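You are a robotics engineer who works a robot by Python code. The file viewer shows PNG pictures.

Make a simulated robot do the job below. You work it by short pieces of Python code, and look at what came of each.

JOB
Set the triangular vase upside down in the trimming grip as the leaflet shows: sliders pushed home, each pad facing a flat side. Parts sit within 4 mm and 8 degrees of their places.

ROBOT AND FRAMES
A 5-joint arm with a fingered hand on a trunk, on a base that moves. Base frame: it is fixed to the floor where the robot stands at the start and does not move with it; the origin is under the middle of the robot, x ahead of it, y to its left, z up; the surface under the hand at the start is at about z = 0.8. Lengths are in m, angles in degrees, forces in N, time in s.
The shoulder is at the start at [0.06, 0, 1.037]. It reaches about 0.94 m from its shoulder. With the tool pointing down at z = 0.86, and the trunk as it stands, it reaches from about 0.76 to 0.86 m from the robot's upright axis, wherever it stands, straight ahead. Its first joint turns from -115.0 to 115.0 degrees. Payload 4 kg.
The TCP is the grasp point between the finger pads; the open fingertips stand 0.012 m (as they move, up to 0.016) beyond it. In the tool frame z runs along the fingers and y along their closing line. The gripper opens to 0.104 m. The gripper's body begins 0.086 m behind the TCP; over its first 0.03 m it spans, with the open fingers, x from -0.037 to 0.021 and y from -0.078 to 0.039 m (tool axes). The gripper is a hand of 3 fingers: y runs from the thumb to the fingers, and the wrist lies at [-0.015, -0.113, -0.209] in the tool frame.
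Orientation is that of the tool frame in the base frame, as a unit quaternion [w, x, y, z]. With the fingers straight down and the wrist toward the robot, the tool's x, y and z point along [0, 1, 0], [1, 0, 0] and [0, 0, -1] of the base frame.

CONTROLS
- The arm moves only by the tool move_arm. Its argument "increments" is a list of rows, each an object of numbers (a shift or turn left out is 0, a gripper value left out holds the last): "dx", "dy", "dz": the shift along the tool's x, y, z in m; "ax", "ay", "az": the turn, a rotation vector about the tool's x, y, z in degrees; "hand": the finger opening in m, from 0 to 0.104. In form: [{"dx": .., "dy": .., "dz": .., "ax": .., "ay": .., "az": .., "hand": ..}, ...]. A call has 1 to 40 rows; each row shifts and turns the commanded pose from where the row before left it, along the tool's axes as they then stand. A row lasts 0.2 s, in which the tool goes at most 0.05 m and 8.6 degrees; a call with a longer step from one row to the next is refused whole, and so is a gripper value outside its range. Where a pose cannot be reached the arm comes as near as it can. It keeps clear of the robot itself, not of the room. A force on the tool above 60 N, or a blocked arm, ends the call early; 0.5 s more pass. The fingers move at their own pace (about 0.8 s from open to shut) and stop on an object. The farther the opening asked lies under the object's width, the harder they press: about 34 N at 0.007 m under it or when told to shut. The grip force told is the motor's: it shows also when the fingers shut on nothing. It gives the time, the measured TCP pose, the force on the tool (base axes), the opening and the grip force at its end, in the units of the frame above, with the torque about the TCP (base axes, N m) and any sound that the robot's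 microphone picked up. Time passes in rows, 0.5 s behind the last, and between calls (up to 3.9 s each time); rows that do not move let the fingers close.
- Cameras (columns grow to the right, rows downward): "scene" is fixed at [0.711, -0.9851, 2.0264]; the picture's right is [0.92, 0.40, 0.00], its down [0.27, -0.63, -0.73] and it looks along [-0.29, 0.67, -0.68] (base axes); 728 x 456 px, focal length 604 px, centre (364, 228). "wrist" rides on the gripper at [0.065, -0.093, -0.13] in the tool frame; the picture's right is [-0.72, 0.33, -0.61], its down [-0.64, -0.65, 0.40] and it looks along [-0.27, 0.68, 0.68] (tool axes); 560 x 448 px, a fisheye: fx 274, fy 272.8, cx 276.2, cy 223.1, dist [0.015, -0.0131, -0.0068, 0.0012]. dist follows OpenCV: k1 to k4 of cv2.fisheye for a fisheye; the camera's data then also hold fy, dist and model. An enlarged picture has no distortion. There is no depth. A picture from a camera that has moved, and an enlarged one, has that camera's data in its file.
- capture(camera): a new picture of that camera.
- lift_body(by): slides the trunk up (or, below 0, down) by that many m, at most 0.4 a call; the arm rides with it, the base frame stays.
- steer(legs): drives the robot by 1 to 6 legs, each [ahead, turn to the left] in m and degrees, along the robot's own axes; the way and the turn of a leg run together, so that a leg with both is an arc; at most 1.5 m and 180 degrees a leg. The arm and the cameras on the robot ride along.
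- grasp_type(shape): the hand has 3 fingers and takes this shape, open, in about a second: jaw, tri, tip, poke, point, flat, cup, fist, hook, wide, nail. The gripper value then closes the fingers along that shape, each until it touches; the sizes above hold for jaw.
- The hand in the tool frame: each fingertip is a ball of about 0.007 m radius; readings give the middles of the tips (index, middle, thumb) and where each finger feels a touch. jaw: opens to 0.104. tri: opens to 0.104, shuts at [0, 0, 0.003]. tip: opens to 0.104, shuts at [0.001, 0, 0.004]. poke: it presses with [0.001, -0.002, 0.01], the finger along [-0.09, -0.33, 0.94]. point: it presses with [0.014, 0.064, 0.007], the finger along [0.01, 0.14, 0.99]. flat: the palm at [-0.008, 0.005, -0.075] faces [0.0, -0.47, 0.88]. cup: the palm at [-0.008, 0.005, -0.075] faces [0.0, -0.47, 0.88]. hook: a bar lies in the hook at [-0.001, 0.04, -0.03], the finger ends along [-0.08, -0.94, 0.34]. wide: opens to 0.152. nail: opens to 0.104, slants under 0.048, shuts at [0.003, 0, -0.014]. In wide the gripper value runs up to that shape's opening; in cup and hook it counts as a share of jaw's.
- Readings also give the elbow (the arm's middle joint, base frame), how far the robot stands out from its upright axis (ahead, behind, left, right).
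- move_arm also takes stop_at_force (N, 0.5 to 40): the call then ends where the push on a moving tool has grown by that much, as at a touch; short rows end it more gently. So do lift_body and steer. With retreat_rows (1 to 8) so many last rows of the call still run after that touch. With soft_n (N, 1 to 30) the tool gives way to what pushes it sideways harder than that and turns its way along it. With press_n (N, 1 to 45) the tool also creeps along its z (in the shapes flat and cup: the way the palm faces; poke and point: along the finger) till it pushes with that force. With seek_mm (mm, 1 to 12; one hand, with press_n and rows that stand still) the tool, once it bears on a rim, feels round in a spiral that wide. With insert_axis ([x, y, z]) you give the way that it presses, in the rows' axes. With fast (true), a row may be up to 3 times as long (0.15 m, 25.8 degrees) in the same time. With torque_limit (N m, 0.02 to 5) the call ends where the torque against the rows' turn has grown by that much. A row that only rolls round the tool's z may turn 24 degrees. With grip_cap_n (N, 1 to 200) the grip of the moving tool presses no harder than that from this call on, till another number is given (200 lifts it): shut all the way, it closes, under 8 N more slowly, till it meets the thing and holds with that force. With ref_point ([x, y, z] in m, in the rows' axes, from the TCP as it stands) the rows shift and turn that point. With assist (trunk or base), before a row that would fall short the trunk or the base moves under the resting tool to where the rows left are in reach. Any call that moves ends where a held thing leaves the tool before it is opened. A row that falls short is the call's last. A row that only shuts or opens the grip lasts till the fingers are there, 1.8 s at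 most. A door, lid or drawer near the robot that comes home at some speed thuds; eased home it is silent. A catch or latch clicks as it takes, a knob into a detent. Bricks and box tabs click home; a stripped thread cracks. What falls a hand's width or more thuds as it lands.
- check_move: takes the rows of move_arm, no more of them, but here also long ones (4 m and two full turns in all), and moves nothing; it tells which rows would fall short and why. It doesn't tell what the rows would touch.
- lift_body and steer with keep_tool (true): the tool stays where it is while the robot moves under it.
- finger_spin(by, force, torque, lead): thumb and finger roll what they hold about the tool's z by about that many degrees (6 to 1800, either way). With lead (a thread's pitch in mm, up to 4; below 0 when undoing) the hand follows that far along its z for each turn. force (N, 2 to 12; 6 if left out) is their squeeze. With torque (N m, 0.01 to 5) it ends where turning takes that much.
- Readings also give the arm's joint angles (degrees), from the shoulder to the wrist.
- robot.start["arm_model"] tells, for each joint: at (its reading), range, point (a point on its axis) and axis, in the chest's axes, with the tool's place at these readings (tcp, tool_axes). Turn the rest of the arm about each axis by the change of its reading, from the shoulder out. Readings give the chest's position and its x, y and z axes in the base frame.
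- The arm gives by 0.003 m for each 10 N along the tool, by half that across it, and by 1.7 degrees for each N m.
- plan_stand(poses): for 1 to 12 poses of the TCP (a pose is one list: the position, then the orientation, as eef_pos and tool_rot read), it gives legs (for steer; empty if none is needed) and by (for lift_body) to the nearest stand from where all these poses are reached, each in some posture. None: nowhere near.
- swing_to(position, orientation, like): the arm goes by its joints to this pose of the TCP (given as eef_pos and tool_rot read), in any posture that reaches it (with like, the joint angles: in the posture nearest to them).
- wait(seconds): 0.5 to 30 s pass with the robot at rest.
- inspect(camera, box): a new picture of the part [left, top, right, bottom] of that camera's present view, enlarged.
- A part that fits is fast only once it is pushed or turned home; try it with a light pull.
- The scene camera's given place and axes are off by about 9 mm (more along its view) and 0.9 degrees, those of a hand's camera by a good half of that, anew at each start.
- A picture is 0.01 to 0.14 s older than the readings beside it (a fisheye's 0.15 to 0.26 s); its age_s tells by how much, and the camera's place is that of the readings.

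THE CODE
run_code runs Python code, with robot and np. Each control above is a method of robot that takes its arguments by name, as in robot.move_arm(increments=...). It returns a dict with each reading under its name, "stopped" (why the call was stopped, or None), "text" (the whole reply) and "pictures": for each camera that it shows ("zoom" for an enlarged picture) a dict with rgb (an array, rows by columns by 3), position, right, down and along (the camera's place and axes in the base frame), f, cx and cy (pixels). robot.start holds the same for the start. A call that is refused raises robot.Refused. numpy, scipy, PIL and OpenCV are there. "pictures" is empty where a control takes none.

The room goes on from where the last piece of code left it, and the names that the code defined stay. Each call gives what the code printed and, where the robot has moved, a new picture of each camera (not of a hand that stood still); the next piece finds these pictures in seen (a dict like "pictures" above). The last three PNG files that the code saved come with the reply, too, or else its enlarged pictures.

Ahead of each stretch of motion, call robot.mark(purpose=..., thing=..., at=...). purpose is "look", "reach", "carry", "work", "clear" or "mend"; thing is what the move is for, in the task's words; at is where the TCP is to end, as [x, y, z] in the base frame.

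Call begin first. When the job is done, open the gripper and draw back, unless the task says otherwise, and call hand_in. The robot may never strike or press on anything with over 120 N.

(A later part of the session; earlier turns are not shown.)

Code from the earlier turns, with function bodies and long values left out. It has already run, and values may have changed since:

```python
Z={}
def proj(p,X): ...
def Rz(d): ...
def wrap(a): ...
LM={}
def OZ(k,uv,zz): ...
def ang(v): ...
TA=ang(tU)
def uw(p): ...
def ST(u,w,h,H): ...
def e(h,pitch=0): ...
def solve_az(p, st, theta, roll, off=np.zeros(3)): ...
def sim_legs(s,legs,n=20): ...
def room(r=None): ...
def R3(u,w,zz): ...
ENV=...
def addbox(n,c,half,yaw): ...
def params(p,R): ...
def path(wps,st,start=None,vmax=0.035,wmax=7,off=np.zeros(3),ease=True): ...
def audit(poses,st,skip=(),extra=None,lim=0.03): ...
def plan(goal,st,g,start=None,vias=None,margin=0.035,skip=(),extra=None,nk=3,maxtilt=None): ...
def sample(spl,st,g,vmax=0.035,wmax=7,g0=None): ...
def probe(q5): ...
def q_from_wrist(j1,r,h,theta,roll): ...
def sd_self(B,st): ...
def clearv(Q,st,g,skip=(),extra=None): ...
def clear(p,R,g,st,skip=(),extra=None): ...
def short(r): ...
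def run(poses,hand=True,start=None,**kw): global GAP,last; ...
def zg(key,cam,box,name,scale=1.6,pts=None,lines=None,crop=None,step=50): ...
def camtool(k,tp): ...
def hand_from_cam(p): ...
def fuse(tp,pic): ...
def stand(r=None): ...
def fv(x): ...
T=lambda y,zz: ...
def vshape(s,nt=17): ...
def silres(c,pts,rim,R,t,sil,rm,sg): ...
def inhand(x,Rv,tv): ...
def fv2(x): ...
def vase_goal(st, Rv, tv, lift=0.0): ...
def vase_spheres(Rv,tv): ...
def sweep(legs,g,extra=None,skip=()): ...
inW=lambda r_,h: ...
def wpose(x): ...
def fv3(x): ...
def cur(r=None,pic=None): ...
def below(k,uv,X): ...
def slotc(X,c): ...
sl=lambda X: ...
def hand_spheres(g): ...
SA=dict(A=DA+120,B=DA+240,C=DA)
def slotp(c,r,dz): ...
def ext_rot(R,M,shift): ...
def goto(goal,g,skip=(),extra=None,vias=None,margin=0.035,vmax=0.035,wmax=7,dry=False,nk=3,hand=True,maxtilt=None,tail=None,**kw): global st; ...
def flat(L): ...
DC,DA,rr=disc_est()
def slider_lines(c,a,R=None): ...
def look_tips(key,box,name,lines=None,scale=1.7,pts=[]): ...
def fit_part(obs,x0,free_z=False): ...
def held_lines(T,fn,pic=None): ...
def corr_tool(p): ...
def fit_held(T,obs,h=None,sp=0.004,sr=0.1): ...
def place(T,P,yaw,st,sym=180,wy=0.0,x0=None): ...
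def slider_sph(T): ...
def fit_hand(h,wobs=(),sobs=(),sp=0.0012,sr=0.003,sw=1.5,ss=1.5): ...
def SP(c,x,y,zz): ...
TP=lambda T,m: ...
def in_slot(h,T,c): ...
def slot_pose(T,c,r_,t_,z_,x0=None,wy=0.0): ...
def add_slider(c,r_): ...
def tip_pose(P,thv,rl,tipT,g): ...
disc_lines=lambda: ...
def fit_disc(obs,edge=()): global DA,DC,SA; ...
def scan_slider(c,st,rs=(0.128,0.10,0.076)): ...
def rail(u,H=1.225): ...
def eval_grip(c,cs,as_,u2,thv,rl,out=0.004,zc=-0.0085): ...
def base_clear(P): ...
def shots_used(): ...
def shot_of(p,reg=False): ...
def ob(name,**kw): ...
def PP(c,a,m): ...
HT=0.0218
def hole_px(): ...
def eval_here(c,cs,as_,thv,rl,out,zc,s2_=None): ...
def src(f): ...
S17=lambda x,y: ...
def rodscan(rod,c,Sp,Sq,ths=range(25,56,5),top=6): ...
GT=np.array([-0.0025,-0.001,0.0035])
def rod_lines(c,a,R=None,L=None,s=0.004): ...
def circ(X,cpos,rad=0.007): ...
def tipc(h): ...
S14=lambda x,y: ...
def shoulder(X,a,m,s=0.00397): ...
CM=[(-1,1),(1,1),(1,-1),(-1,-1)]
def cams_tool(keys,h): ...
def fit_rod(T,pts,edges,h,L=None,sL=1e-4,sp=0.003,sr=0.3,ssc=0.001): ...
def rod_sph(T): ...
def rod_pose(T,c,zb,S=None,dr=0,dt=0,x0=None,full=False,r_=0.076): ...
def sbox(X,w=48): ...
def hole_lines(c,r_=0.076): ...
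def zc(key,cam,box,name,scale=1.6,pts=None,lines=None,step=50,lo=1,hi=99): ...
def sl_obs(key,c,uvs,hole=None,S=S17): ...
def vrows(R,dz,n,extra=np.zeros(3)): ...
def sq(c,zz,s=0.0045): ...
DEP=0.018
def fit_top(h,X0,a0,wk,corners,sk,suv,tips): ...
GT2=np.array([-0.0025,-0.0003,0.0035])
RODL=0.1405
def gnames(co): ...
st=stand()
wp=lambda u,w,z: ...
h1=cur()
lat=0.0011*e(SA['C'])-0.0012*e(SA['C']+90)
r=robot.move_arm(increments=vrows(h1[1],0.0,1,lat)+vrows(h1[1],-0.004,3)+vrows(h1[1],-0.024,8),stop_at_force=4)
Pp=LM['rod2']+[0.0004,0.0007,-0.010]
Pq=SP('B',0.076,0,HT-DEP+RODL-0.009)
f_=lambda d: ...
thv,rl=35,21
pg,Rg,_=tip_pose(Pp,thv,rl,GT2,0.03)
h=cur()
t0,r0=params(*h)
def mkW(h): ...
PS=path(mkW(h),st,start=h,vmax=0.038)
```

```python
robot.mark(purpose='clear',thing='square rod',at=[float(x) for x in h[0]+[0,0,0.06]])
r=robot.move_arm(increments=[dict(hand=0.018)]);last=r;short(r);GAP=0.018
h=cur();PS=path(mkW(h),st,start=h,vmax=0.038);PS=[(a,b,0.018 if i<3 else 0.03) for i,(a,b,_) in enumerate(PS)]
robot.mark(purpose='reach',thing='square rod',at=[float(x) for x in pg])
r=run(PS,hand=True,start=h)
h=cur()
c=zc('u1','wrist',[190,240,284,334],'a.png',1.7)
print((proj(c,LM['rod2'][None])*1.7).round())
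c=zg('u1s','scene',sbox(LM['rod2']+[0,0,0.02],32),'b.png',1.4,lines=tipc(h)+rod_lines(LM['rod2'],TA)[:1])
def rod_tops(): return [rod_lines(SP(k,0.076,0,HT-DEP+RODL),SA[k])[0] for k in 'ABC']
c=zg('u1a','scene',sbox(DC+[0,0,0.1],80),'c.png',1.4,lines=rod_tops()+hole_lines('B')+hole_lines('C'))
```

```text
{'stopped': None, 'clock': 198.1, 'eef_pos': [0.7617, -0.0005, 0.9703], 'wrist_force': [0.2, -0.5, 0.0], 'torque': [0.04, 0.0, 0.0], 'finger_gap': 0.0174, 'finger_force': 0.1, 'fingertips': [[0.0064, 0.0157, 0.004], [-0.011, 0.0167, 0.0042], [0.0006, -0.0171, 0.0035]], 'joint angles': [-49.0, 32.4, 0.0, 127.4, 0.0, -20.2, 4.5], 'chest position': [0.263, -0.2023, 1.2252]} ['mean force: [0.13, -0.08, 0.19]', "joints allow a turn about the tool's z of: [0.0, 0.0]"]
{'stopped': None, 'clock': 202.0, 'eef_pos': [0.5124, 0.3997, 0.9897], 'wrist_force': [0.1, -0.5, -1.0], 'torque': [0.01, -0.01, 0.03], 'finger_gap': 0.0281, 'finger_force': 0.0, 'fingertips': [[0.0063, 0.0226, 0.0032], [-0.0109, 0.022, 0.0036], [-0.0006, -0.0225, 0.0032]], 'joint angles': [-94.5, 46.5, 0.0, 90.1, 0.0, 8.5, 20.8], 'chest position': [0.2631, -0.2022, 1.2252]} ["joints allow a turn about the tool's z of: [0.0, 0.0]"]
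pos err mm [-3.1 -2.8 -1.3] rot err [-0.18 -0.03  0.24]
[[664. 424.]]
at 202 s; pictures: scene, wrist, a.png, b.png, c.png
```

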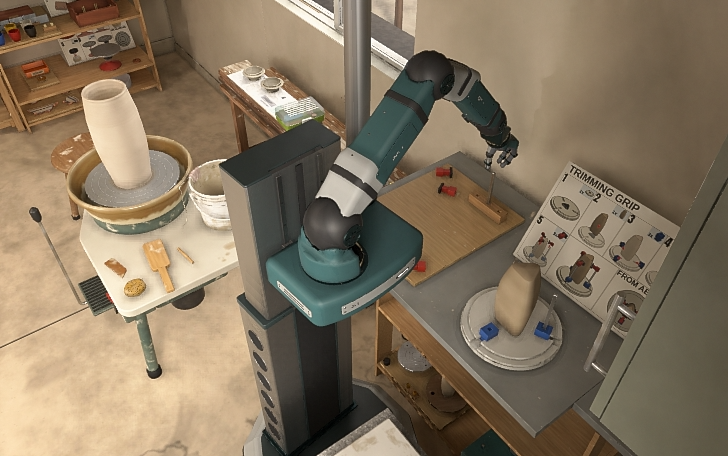

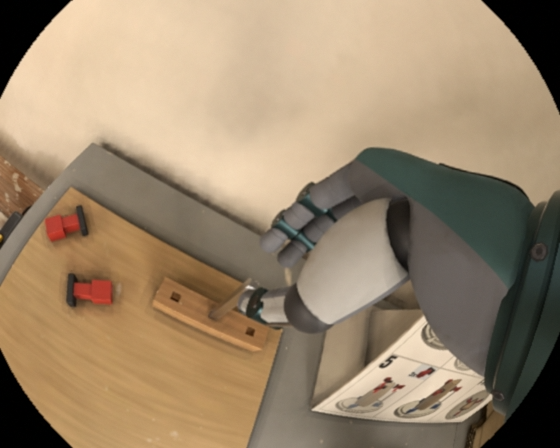

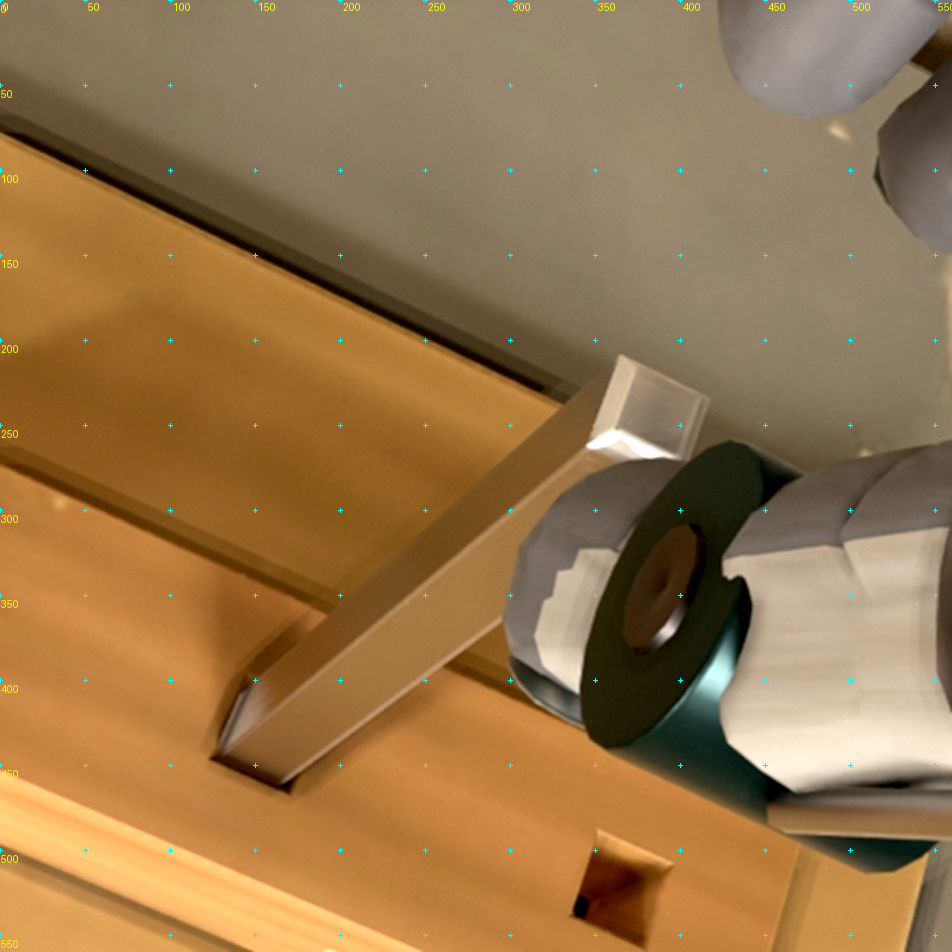

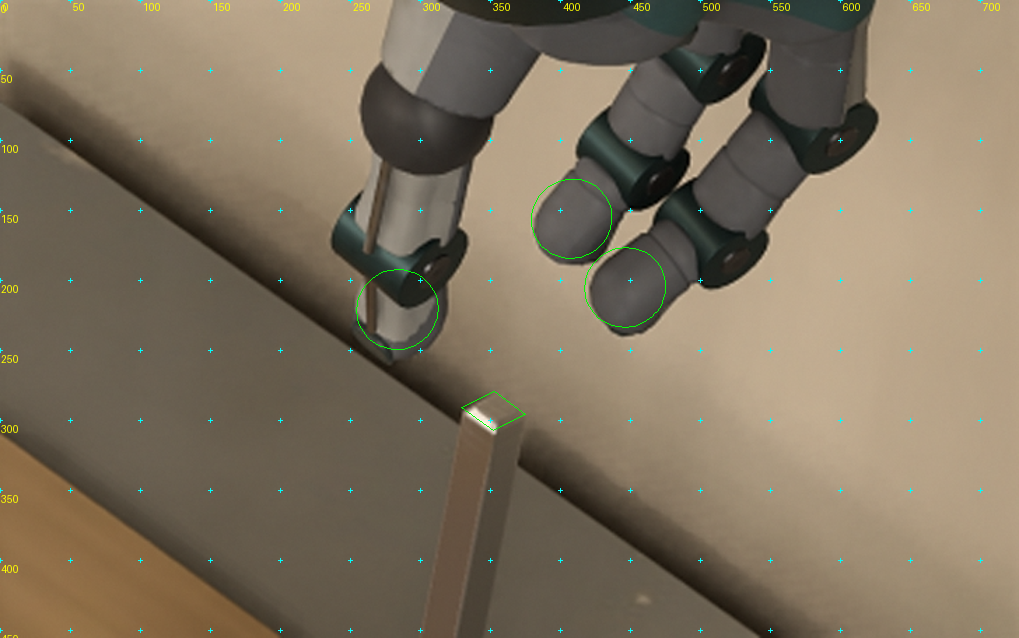

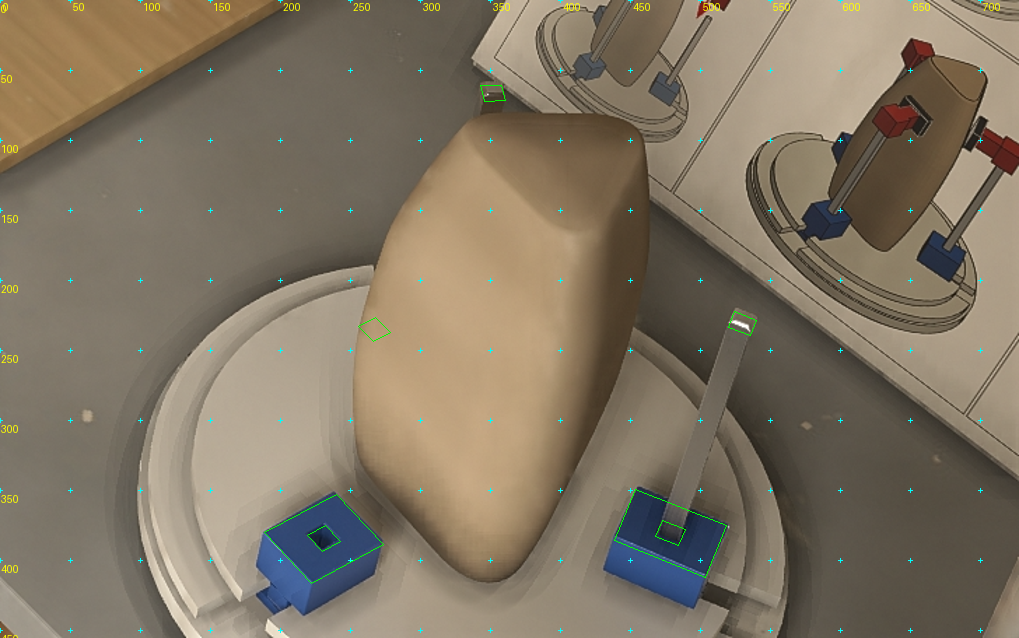

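```python
hr,X2,a2r=fit_top(h,LM['rod2']-[0,0,0.0011],TA,'u1',[(620,354),(710,398),None,(586,448)],'u1s',(494,414),[(573,224),(628,294),None])
LM['rod2']=X2+[0,0,0.0011]
pg,Rg,_=tip_pose(LM['rod2']-[0,0,0.010],thv,rl,GT2,0.03);print(ang(Rg[:,1])-TA)
PS=path([(pg,thv,rl,0.03)],st,start=hr,vmax=0.016)
r=run(PS,hand=False,start=hr)
c=look_tips('u2',[205,205,325,325],'a.png',lines=rod_lines(LM['rod2'],a2r)[:1])
h=cur()
c=zg('u2s','scene',sbox(LM['rod2'],32),'b.png',1.4,lines=tipc(h))
```

```text
hand [ 0.8 -0.1 -0.7] top [0.5181 0.4003 0.9569] [0.2 0.1 0.1] room yaw 1.5 [-0.1  0.4 -0.1 -0.1  0.3 -0.4 -0.3  0.2  0.4 -0.2  0.  -0.5  0.7 -0.1 -0.6 -0.  -0.  -0.   0.2]
84.29359092710176
{'stopped': None, 'clock': 203.4, 'eef_pos': [0.5144, 0.4017, 0.9515], 'wrist_force': [0.2, -0.2, -0.6], 'torque': [0.0, 0.0, 0.02], 'finger_gap': 0.0281, 'finger_force': 0.0, 'fingertips': [[0.0063, 0.0226, 0.0032], [-0.0109, 0.022, 0.0036], [-0.0006, -0.0225, 0.0032]], 'joint angles': [-94.5, 51.3, 0.0, 88.3, 0.0, 5.5, 20.7], 'chest position': [0.263, -0.2021, 1.2252]} ["joints allow a turn about the tool's z of: [0.0, 0.0]"]
pos err mm [-0.2  0.   0.3] rot err [-0.16 -0.06  0.33]
at 203 s; pictures: scene, wrist, a.png, b.png
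```

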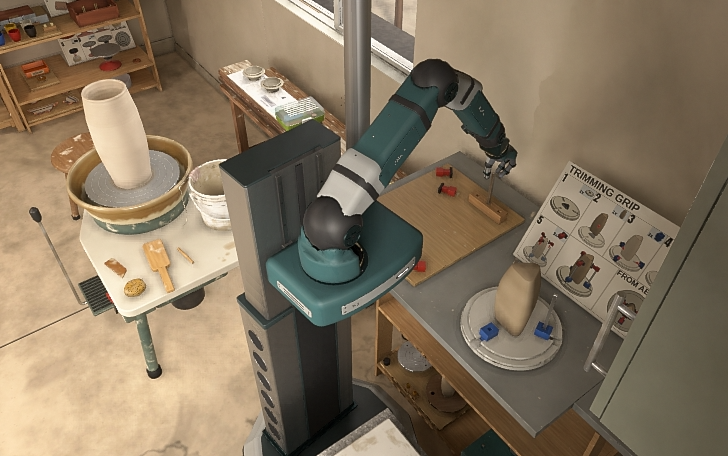

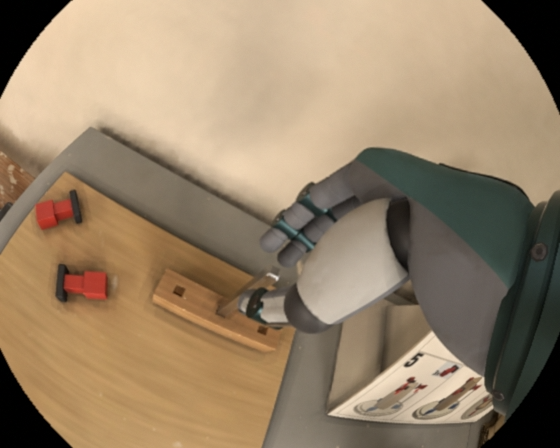

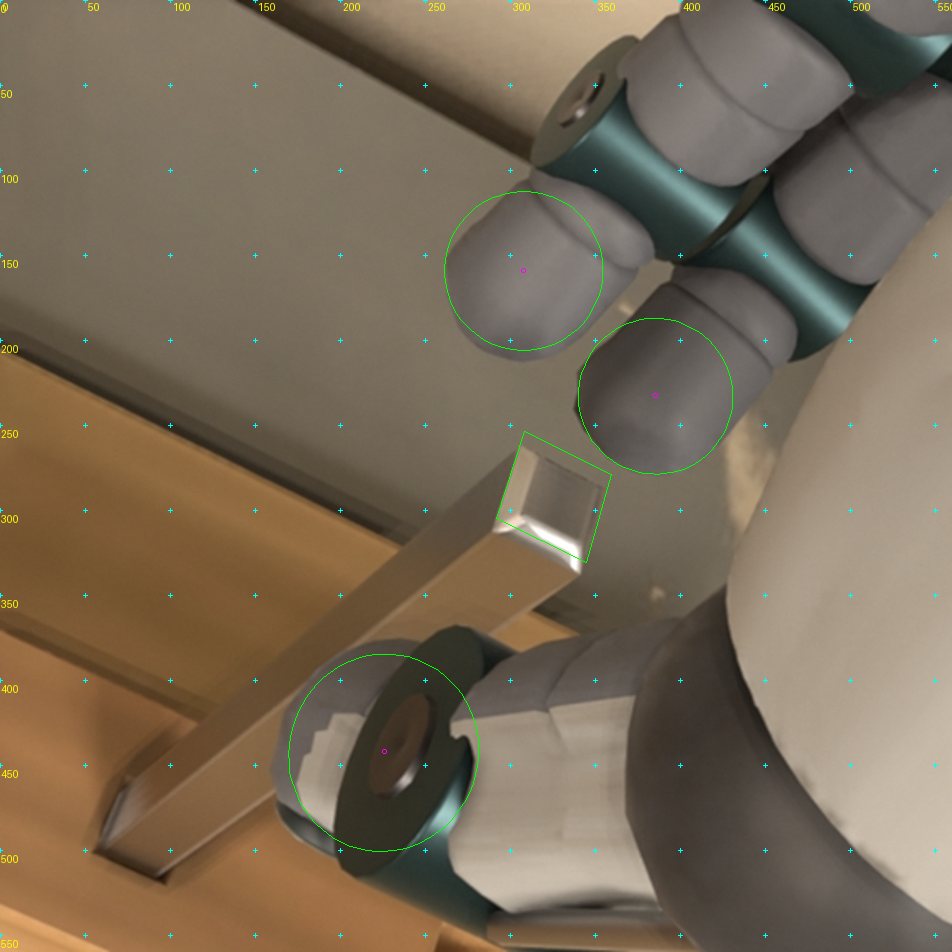

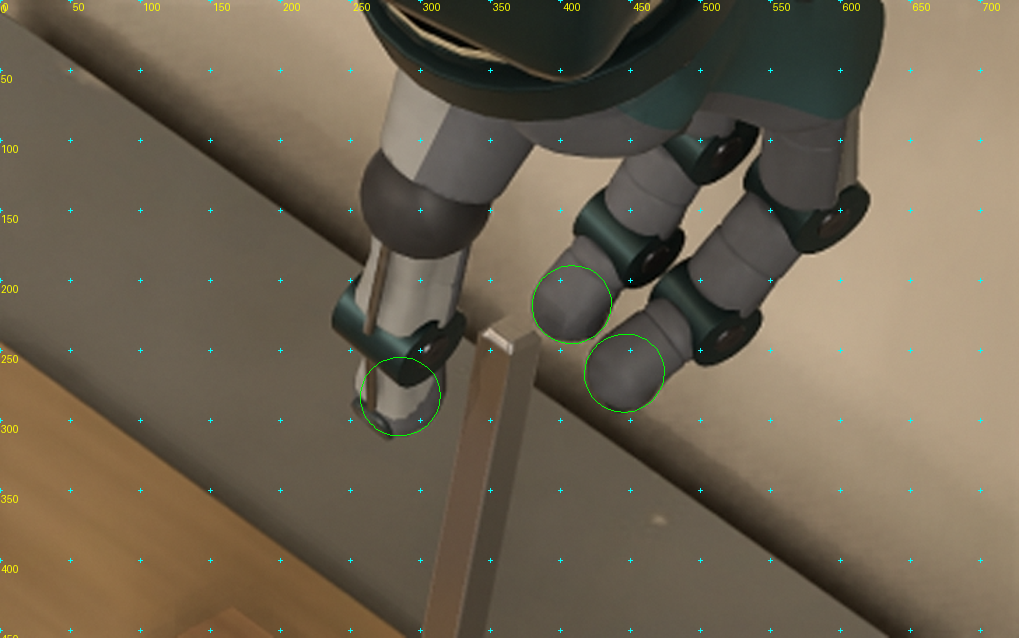

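```python
hU2=fit_hand(cur(),[('u2',shoulder(X2,a2r,m),S17(*uv)) for m,uv in zip(CM,[(521,444),(607,486),(580,573),(494,531)])],[('u2s',t,S14(*uv)) for t,uv in zip(last['fingertips'],[(571,304),(623,372)])],ss=3)
d_=hU2[1].T@(X2-hU2[0]);ax_=hU2[1].T@[0,0,-1];att=d_+ax_*(0.0035-d_[2])/ax_[2];print((d_*1000).round(1),'at tip level',(att*1000).round(1))
c=zg('P2w','wrist',[45,245,121,321],'c.png',1.7);Z['P3w']=robot.inspect(camera='wrist',box=[22,172,98,248])['pictures']['zoom']
r=robot.move_arm(increments=[dict(dx=float(att[0]+0.0023),dy=float(att[1]+0.0006)),dict(hand=0.0)],grip_cap_n=7.5);last=r;short(r);GAP=0.0
assert 'touch' in r['text'] and r['finger_gap']>0.0005
h=cur();TR=(h[1].T@(LM['rod2']-h[0]),h[1].T@Rz(a2r))
robot.mark(purpose='carry',thing='square rod',at=[float(x) for x in SP('B',0.076,0,HT+0.118)])
t0,r0=params(*h)
PS=path([(h[0]+[0,0,0.065],t0,r0,0.0)],st,start=h,vmax=0.014)
r=run(PS,hand=False,start=h,grip_cap_n=10)
del ENV['rod2']
h=cur()
c=zc('u3','wrist',[185,250,279,344],'a.png',1.7)
c=zc('u3s','scene',sbox(h[0]+h[1]@TP(TR,(0,0,-0.066)),44),'b.png',1.4)
```

```text
hand corr mm [0.1 0.9 0.1] deg [-0.02  0.01 -0.  ] res [-0. -0. -0.  0.  1.  0. -0. -1.  0. -1.  1. -0.]
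[-1.4 -1.6 -4.9] at tip level [-3.1 -1.   3.5]
{'stopped': None, 'clock': 205.3, 'eef_pos': [0.5144, 0.4003, 0.9527], 'wrist_force': [0.3, 0.0, 0.3], 'torque': [0.03, -0.02, -0.02], 'finger_gap': 0.0033, 'finger_force': 5.3, 'fingertips': [[0.0058, 0.0057, 0.0047], [-0.0112, 0.0058, 0.0039], [0.0005, -0.0117, 0.0034]], 'joint angles': [-94.4, 51.1, 0.0, 88.6, 0.0, 5.4, 20.7], 'chest position': [0.263, -0.2021, 1.2252]} ['touch: [[0.0019, 0.0029, 0.0033], [-0.0069, 0.0019, 0.0047], [0.0004, -0.0047, 0.0017]]', "joints allow a turn about the tool's z of: [0.0, 0.0]"]
{'stopped': None, 'clock': 207.0, 'eef_pos': [0.5143, 0.4007, 1.0192], 'wrist_force': [-0.1, 0.0, -0.9], 'torque': [0.01, 0.0, -0.03], 'finger_gap': 0.0007, 'finger_force': 10.2, 'fingertips': [[0.0066, 0.0027, 0.003], [-0.0112, 0.0058, 0.0039], [0.0008, -0.0083, 0.0024]], 'joint angles': [-94.4, 43.8, 0.0, 89.7, 0.0, 11.5, 21.0], 'chest position': [0.263, -0.2022, 1.2252]} ['touch: [[0.0009, 0.0017, 0.0035], [-0.0079, 0.0027, 0.0039], [-0.0004, -0.0035, 0.0022]]', "joints allow a turn about the tool's z of: [0.0, 0.0]"]
pos err mm [-0.2 -0.7  0.2] rot err [ 0.1   0.06 -0.17]
at 207 s; pictures: scene, wrist, c.png, a.png, b.png
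```

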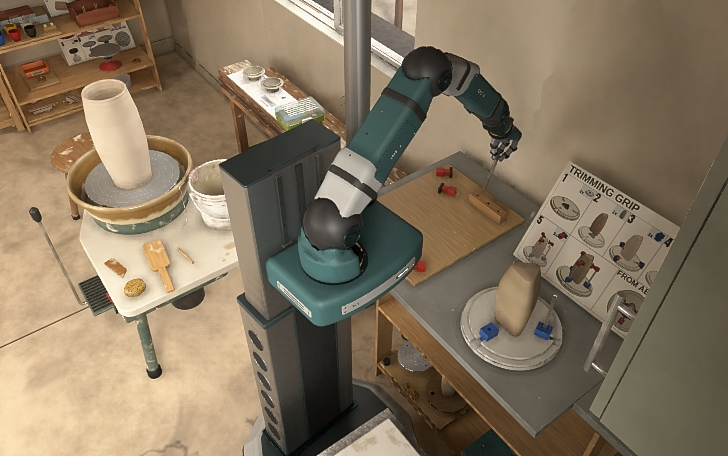

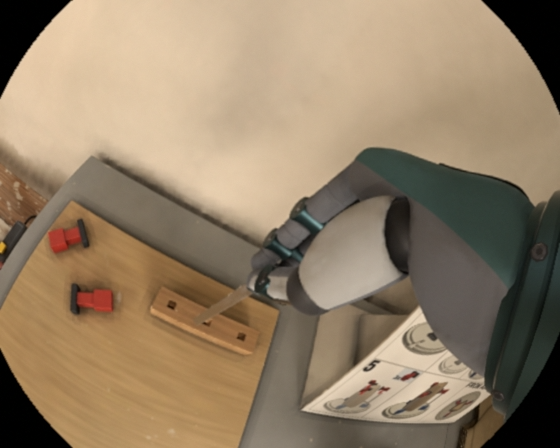

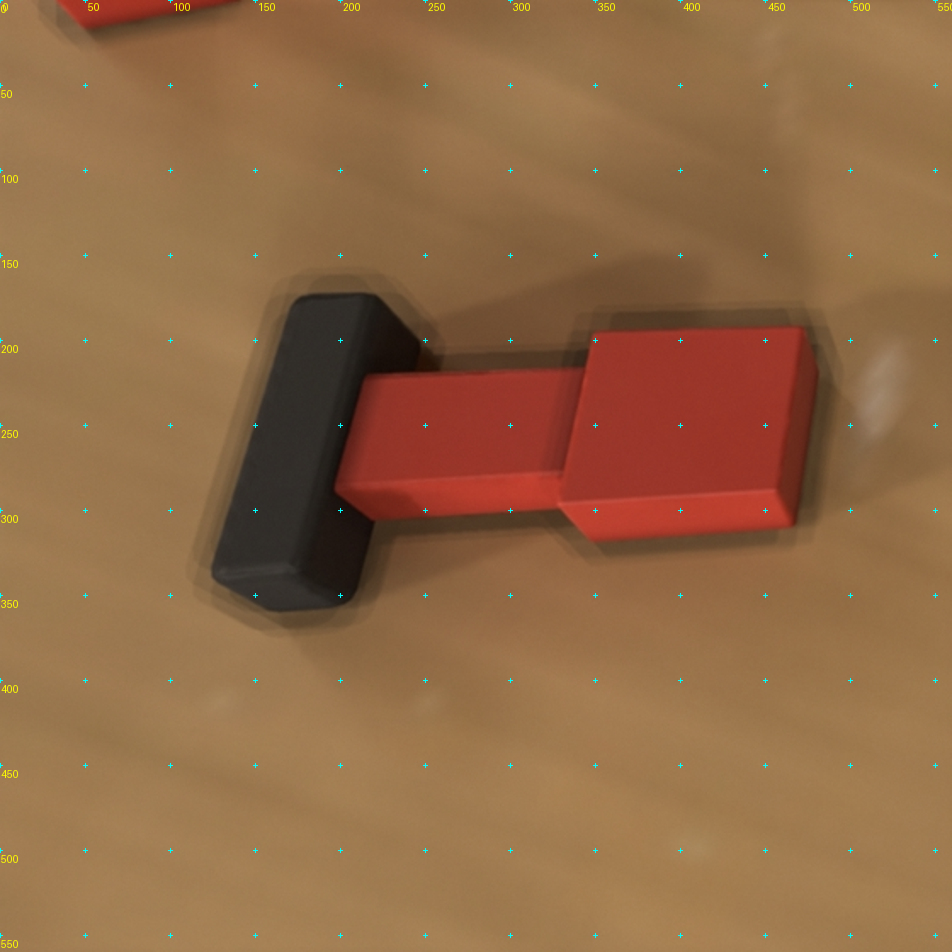

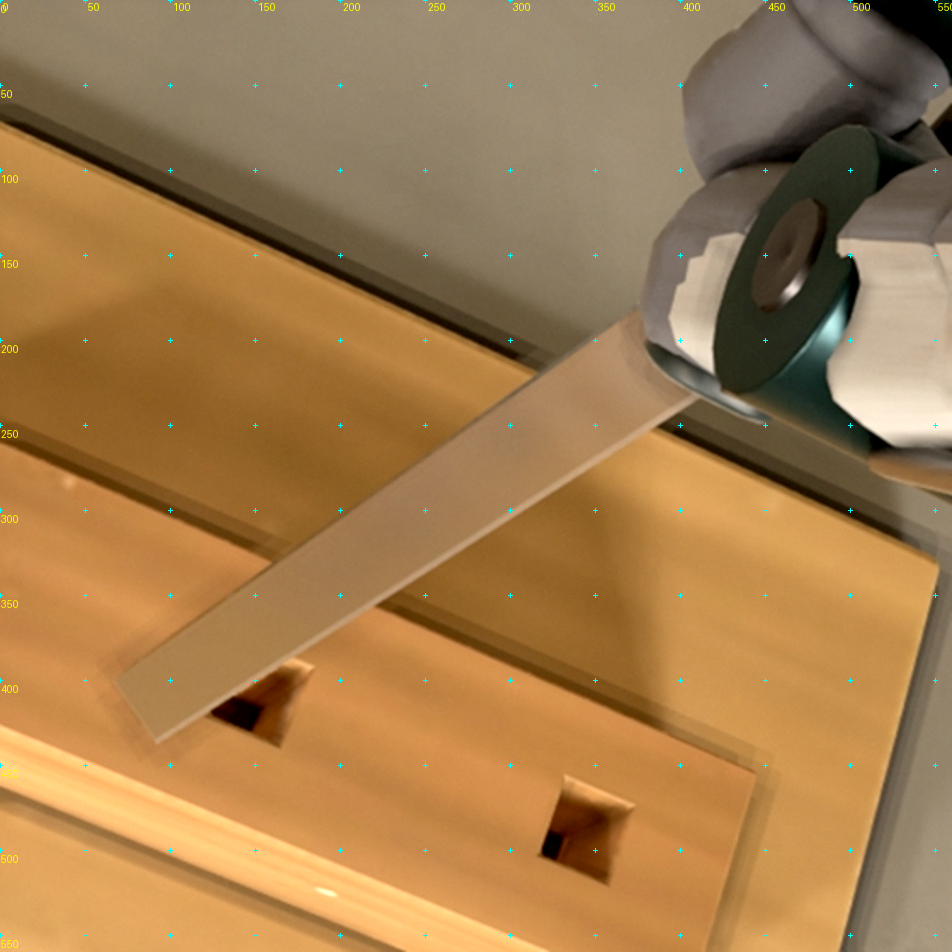

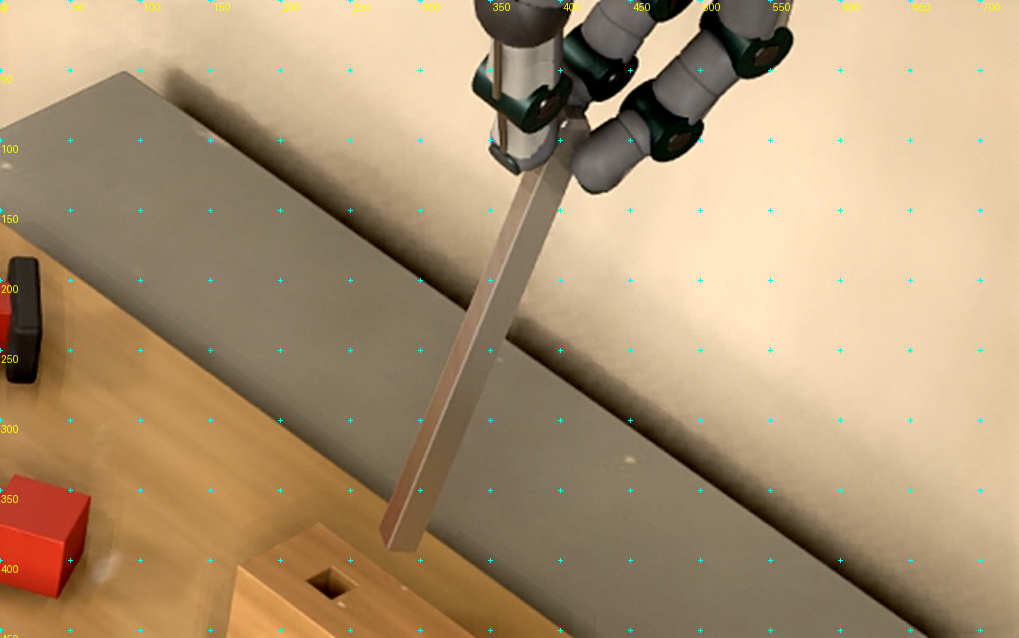

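```python
TR1=fit_rod((TR[0],TR[1]@Rz(-28)),[('u3',(-1,-1,'b'),S17(116,683)),('u3',(1,-1,'b'),S17(157,744)),
  ('u3s',(-1,-1,'b'),S14(379,531)),('u3s',(1,-1,'b'),S14(387,550)),('u3s',(1,1,'b'),S14(416,551)),('u3s',(1,-1,'t'),S14(563,129)),('u3s',(1,1,'t'),S14(592,130))],
  [('u3',(-1,-1),S17(276,564)),('u3',(-1,-1),S17(539,376)),('u3',(1,-1),S17(375,607)),('u3',(1,-1),S17(698,397)),
   ('u3s',(-1,-1),S14(467,310)),('u3s',(1,1),S14(505,338)),('u3s',(1,-1),S14(507,250))],h,sL=0.0005)
print(TR1[0])
for b in (-0.1,-0.14,-0.18,-0.22,-0.26,-0.3):
    S=ST(*sim_legs(room(),[[b,0]],2)[-1],1.225);p_,R_,x,ye,tl=rod_pose(TR1,'B',-DEP,S,full=True);cl,q,m=clear(p_,R_,0.008,S)
    print(b,round(ye,1),x.round(1),round(m),f_(cl))
```

```text
shift mm [-2.1  1.   0.1] sd [0.47 0.64 1.24 0.41 0.14 2.34 0.92 0.74 0.92 0.44] res [-1. -1.  1.  1. -0. -1. -0.  1. -0.  1. -2. -1. -0. -1.  1.  1. -1. -0.  1. -0.  2.] scene off [-0.4  0.6 -0.1] L 0.1403
room yaw -28.6 tilt [9.11 1.93]
[-0.0026  0.0015 -0.0048]
-0.1 20.4 [40.5  8.7] 7 {'vase': 0.009}
-0.14 17.3 [40.5  8.7] 13 {'vase': 0.01}
-0.18 14.6 [40.5  8.7] 19 {'vase': 0.011}
-0.22 12.3 [40.5  8.7] 26 {'vase': 0.012}
-0.26 10.2 [40.5  8.7] 33 {'vase': 0.013}
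-0.3 8.4 [40.5  8.7] 40 {'vase': 0.014}
at 207 s; pictures: none, as the robot has not moved
```

```python
cs=[OZ('sB',S14(*uv),DC[2]+HT) for uv in [(291,129),(373,215),(254,281),(174,197)]];print('slider B centre',slotc(np.mean(cs,0),'B'),'yaw',wrap(ang(cs[2]-cs[1])-SA['B']),wrap(ang(cs[3]-cs[0])-SA['B']))
for legs in ([[-0.39,0]],[[-0.39,-8]],[[-0.40,-13]],[[-0.40,-16]],[[-0.42,-14]],[[-0.39,-12],[0,35]],[[-0.36,-12],[0,50]]):
    P=sim_legs(room(),legs,12);S=ST(*P[-1],1.225);p_,R_,x,ye,tl=rod_pose(TR1,'B',-DEP,S,full=True);cl,q,m=clear(p_,R_,0.008,S)
    print(legs,P[-1].round(3),round(ye,1),round(m),f_(cl),{k:float(v) for k,v in base_clear(P).items() if v<0.08})
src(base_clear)
```

```text
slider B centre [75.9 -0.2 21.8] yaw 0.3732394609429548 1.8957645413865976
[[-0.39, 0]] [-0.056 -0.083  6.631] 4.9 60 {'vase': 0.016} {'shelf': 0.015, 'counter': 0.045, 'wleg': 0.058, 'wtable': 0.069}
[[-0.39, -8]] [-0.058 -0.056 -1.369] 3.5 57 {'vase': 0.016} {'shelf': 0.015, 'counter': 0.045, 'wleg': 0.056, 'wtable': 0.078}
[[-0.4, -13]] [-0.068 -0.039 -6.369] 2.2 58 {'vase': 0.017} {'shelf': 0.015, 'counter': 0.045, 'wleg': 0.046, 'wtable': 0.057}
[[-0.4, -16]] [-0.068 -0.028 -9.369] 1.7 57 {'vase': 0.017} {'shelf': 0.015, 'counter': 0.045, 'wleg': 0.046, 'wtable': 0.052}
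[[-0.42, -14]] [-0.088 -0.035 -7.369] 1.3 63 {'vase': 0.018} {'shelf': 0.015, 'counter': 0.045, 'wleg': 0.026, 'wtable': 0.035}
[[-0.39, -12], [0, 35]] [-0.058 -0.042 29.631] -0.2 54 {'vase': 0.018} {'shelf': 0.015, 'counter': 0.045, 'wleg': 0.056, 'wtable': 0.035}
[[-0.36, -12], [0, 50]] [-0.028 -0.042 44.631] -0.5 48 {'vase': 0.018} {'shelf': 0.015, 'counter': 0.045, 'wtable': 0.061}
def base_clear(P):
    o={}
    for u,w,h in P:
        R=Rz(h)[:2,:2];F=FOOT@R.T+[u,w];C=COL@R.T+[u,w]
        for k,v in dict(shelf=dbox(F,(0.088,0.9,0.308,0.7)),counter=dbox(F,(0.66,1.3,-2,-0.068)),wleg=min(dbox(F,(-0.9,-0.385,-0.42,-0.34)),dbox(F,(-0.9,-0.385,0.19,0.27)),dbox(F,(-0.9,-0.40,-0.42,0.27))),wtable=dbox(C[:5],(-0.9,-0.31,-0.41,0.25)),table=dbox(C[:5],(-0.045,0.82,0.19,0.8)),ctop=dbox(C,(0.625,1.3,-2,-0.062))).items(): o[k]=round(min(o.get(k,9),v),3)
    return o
at 207 s; pictures: none, as the robot has not moved
```

```python
h=cur();GAP=0.008
p_,R_,x,ye,tl=place(TR1,R3(0.40,0.50,DC[2]+HT+0.03+RODL),0,st,sym=90)
PS=path([(p_,x[0],x[1],0.008)],st,start=h,vmax=0.03)
audit(PS,st,extra=rod_sph(TR1),lim=0.045)
r=run(PS,hand=False,start=h,grip_cap_n=8.5)
sweep([[-0.40,-13]],0.008,extra=rod_sph(TR1));h=cur()
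c=zc('u4','wrist',[180,250,274,344],'a.png',1.7)
c=zc('u4s','scene',sbox(h[0]+h[1]@TP(TR1,(0,0,-0.066)),48),'b.png',1.4)
```

```text
9 rows; joint margin 18.2 (0, array([-94.,  43.,  92.,  10.,  20.])) near: {}
{'stopped': None, 'clock': 209.3, 'eef_pos': [0.5951, 0.2272, 1.0189], 'wrist_force': [0.1, 0.7, -0.9], 'torque': [0.02, -0.01, -0.03], 'finger_gap': 0.0011, 'finger_force': 8.1, 'fingertips': [[0.0066, 0.0027, 0.003], [-0.0112, 0.0058, 0.0039], [0.0011, -0.0086, 0.0023]], 'joint angles': [-80.5, 28.1, 0.0, 121.9, 0.0, -10.6, 8.7], 'chest position': [0.263, -0.2022, 1.2252]} ['touch: [[0.0008, 0.0011, 0.0028], [-0.0077, 0.0022, 0.0044], [-0.0015, -0.0045, 0.0028]]', "joints allow a turn about the tool's z of: [0.0, 0.0]"]
pos err mm [0.9 1.1 0.5] rot err [ 0.13 -0.   -0.03]
end [-0.068 -0.039 -6.369] {'shelf': 0.015, 'counter': 0.045, 'wleg': 0.046, 'wtable': 0.057, 'table': 0.09, 'ctop': 0.115} {'board': 0.068, 'leaf': 0.077}
at 209 s; pictures: scene, wrist, a.png, b.png
```

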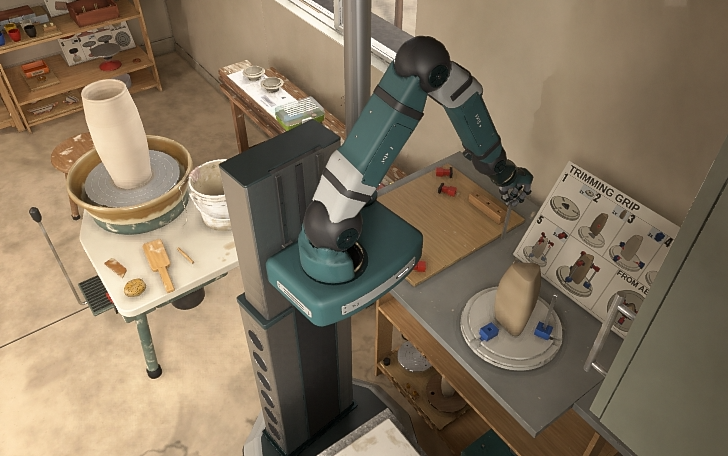

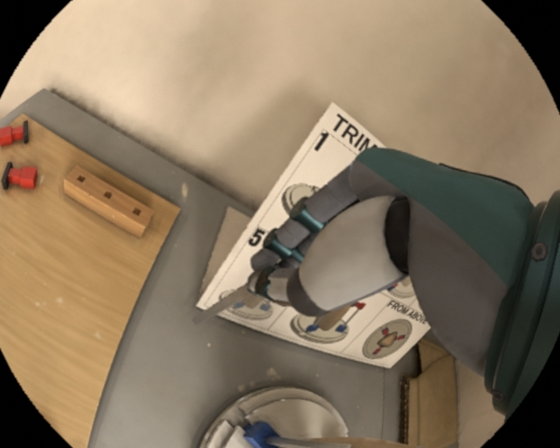

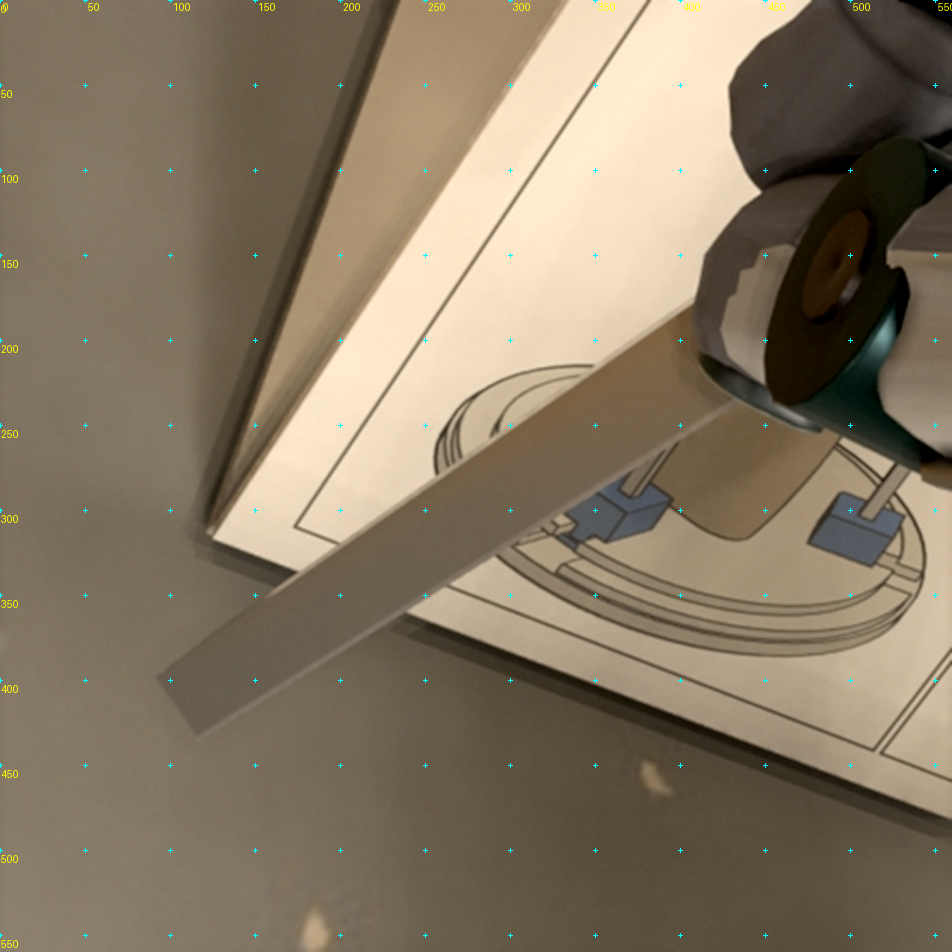

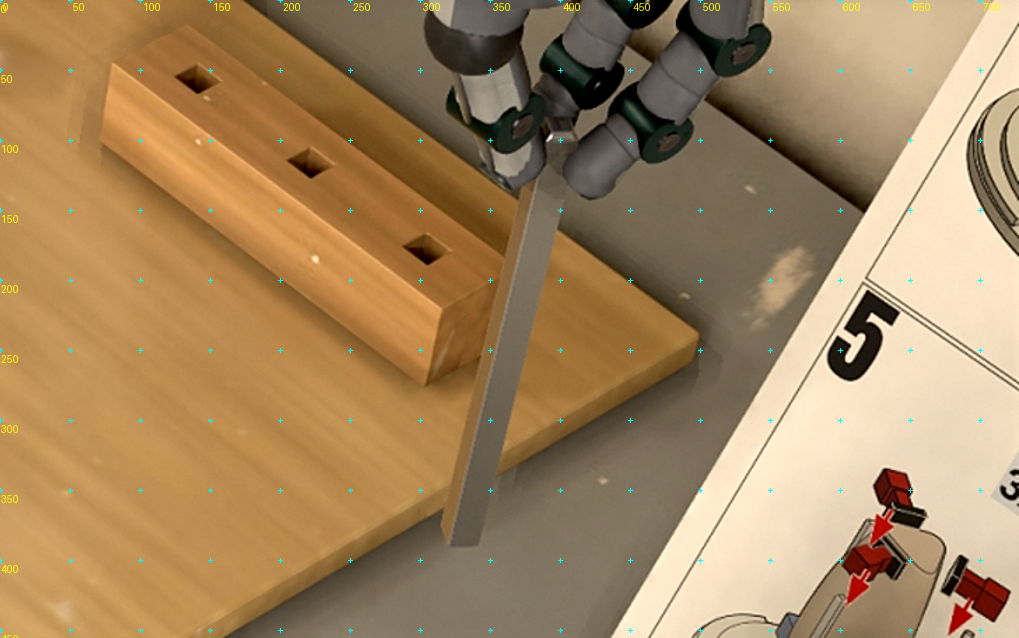

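```python
TR2=fit_rod(TR1,[('u4',(-1,-1,'b'),S17(157,677)),('u4',(1,-1,'b'),S17(198,738)),
  ('u4s',(-1,-1,'b'),S14(442,525)),('u4s',(1,-1,'b'),S14(449,546)),('u4s',(1,1,'b'),S14(479,546)),('u4s',(1,-1,'t'),S14(547,138)),('u4s',(1,1,'t'),S14(577,138))],
  [('u4',(-1,-1),S17(300,577)),('u4',(-1,-1),S17(695,305)),('u4',(1,-1),S17(408,611)),('u4',(1,-1),S17(740,404)),('u4',(-1,1),S17(297,572)),('u4',(-1,1),S17(693,299)),
   ('u4s',(-1,-1),S14(505,250)),('u4s',(1,1),S14(549,250)),('u4s',(1,-1),S14(517,250))],h,sL=0.0005,sr=0.1)
print(TR2[0])
for legs in ([[-0.39,-8]],[[-0.40,-13]],[[-0.41,-14]]):
    P=sim_legs(room(),legs,12);S=ST(*P[-1],1.225);p_,R_,x,ye,tl=rod_pose(TR2,'B',-DEP,S,full=True);print(legs,round(ye,1),x)
```

```text
shift mm [-0.1 -0.9 -1. ] sd [0.41 0.58 1.28 0.21 0.13 1.01 1.   0.65 0.95 0.46] res [-1. -0.  1.  1. -0. -1. -0.  0.  0. -1. -2.  1. -0. -0. -0. -0. -0.  0.  1. -0.  0.  1.  1.] scene off [ 0.4 -1.1  0.1] L 0.1407
room yaw -32.1 tilt [ 0.37 -0.57]
[-0.0027  0.0006 -0.0058]
[[-0.39, -8]] 4.5 [40.3419  7.8234]
[[-0.4, -13]] 3.3 [40.3419  7.8234]
[[-0.41, -14]] 2.7 [40.3419  7.8234]
at 209 s; pictures: none, as the robot has not moved
```

```python
r=robot.steer(legs=[[-0.405,-13.5]]);last=r;short(r);st=stand();print(room());h=cur()
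p_,R_,x,ye,tl=rod_pose(TR2,'B',0.005,full=True);print(x,ye)
zt=DC[2]+HT+0.025+RODL
wp=lambda u,w,z:(place(TR2,R3(u,w,z),0,st,sym=90)[0],x[0],x[1],0.008)
PS=path([wp(0.33,0.35,zt),wp(0.47,0.275,zt),wp(0.56,0.262,zt-0.006),(p_,x[0],x[1],0.008)],st,start=h,vmax=0.028)
audit(PS,st,extra=rod_sph(TR2),lim=0.045);print(uw(h[0]))
for q_,R2,_ in PS: print(uw(q_),q_[2].round(3),f_(clear(q_,R2,0.008,st,extra=rod_sph(TR2))[0]))
```

```text
{'stopped': None, 'clock': 212.3, 'eef_pos': [0.345, 0.3402, 1.0186], 'wrist_force': [0.7, -0.8, -0.5], 'torque': [0.02, -0.02, -0.05], 'finger_gap': 0.0012, 'finger_force': 8.6, 'fingertips': [[0.0066, 0.0027, 0.003], [-0.0112, 0.0058, 0.0039], [0.0008, -0.0092, 0.0023]], 'joint angles': [-80.4, 28.1, 0.0, 121.9, 0.0, -10.7, 8.7], 'chest position': [-0.081, 0.0059, 1.2257]} ['touch: [[0.0011, 0.0009, 0.0015], [-0.0079, 0.0016, 0.0043], [-0.002, -0.0037, 0.0014]]']
(np.float64(-0.071), np.float64(-0.036), np.float64(-7.357031398067402))
[40.3419  7.8234] 2.9541817298475053
21 rows; joint margin 21.3 (5, array([-65.,  27., 126., -13.,   8.])) near: {'disc': (0.0264, 20), 'vase': (0.0213, 20), 'slB': (0.0046, 20)}
[0.124 0.47 ]
[0.132 0.466] 1.019 {}
[0.149 0.455] 1.018 {}
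[0.173 0.441] 1.017 {}
[0.196 0.427] 1.016 {}
[0.219 0.414] 1.015 {}
[0.243 0.4  ] 1.014 {}
[0.267 0.386] 1.013 {}
[0.29  0.373] 1.013 {}
[0.314 0.36 ] 1.012 {}
[0.338 0.347] 1.012 {}
[0.361 0.333] 1.012 {}
[0.384 0.319] 1.012 {}
[0.408 0.305] 1.012 {}
[0.432 0.293] 1.012 {}
[0.457 0.282] 1.012 {}
[0.482 0.273] 1.012 {}
[0.508 0.265] 1.011 {}
[0.535 0.26 ] 1.009 {}
[0.561 0.266] 1.006 {'slB': 0.019}
[0.576 0.276] 0.997 {'vase': 0.028, 'slB': 0.009}
[0.582 0.282] 0.992 {'disc': 0.026, 'vase': 0.021, 'slB': 0.005}
at 212 s; pictures: scene, wrist
```

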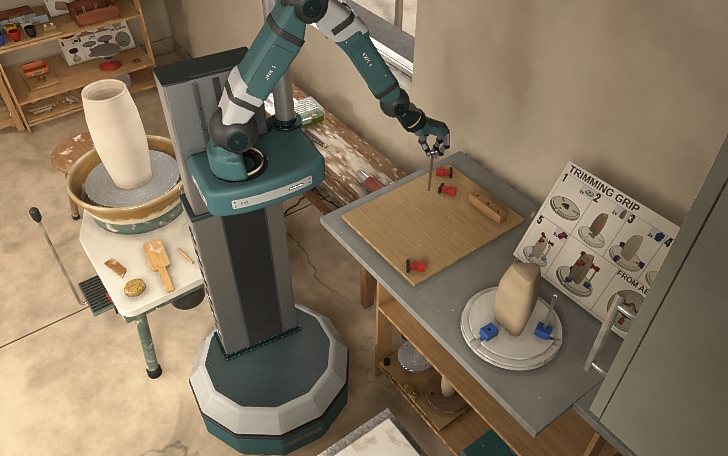

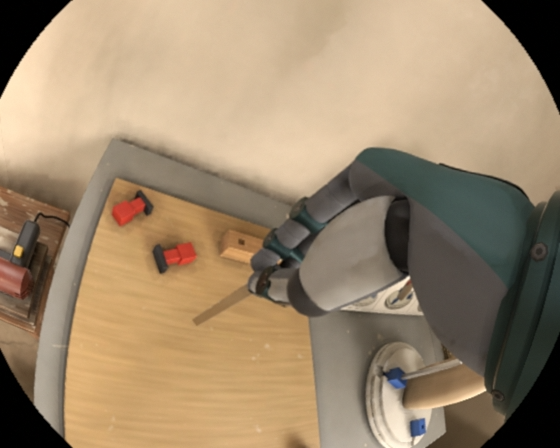

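```python
Z['P2x']=robot.inspect(camera='wrist',box=[140,222,210,292])['pictures']['zoom'];Z['P3x']=robot.inspect(camera='wrist',box=[98,173,168,243])['pictures']['zoom']
r=run(PS,hand=False,start=h);h=cur()
c=zc('u5','wrist',[160,275,240,355],'a.png',1.7)
c=zc('u5s','scene',sbox(SP('B',0.076,0,HT+0.004),20),'b.png',1.4)
c=zc('u5t','scene',sbox(SP('B',0.066,0,HT+0.09),72),'c.png',1.4,lines=rod_lines(h[0]+h[1]@TR2[0],0,h[1]@TR2[1])+hole_lines('B'))
```

```text
{'stopped': None, 'clock': 216.8, 'eef_pos': [0.6432, -0.0559, 0.9919], 'wrist_force': [0.3, -0.3, -1.6], 'torque': [0.0, 0.03, 0.01], 'finger_gap': 0.0004, 'finger_force': 8.2, 'fingertips': [[0.0059, 0.0038, 0.0034], [-0.0112, 0.0058, 0.0039], [0.0008, -0.0092, 0.0023]], 'joint angles': [-34.4, 48.3, 0.0, 88.2, 0.0, 3.3, 7.5], 'chest position': [-0.0811, 0.006, 1.2257]} ['touch: [[0.0015, 0.0015, 0.0034], [-0.0081, 0.0024, 0.0044], [-0.0016, -0.0049, 0.0032]]', "joints allow a turn about the tool's z of: [0.0, 0.0]"]
pos err mm [ 0.5 -0.4 -0.5] rot err [-0.28  0.16  0.29]
at 217 s; pictures: scene, wrist, a.png, b.png, c.png
```

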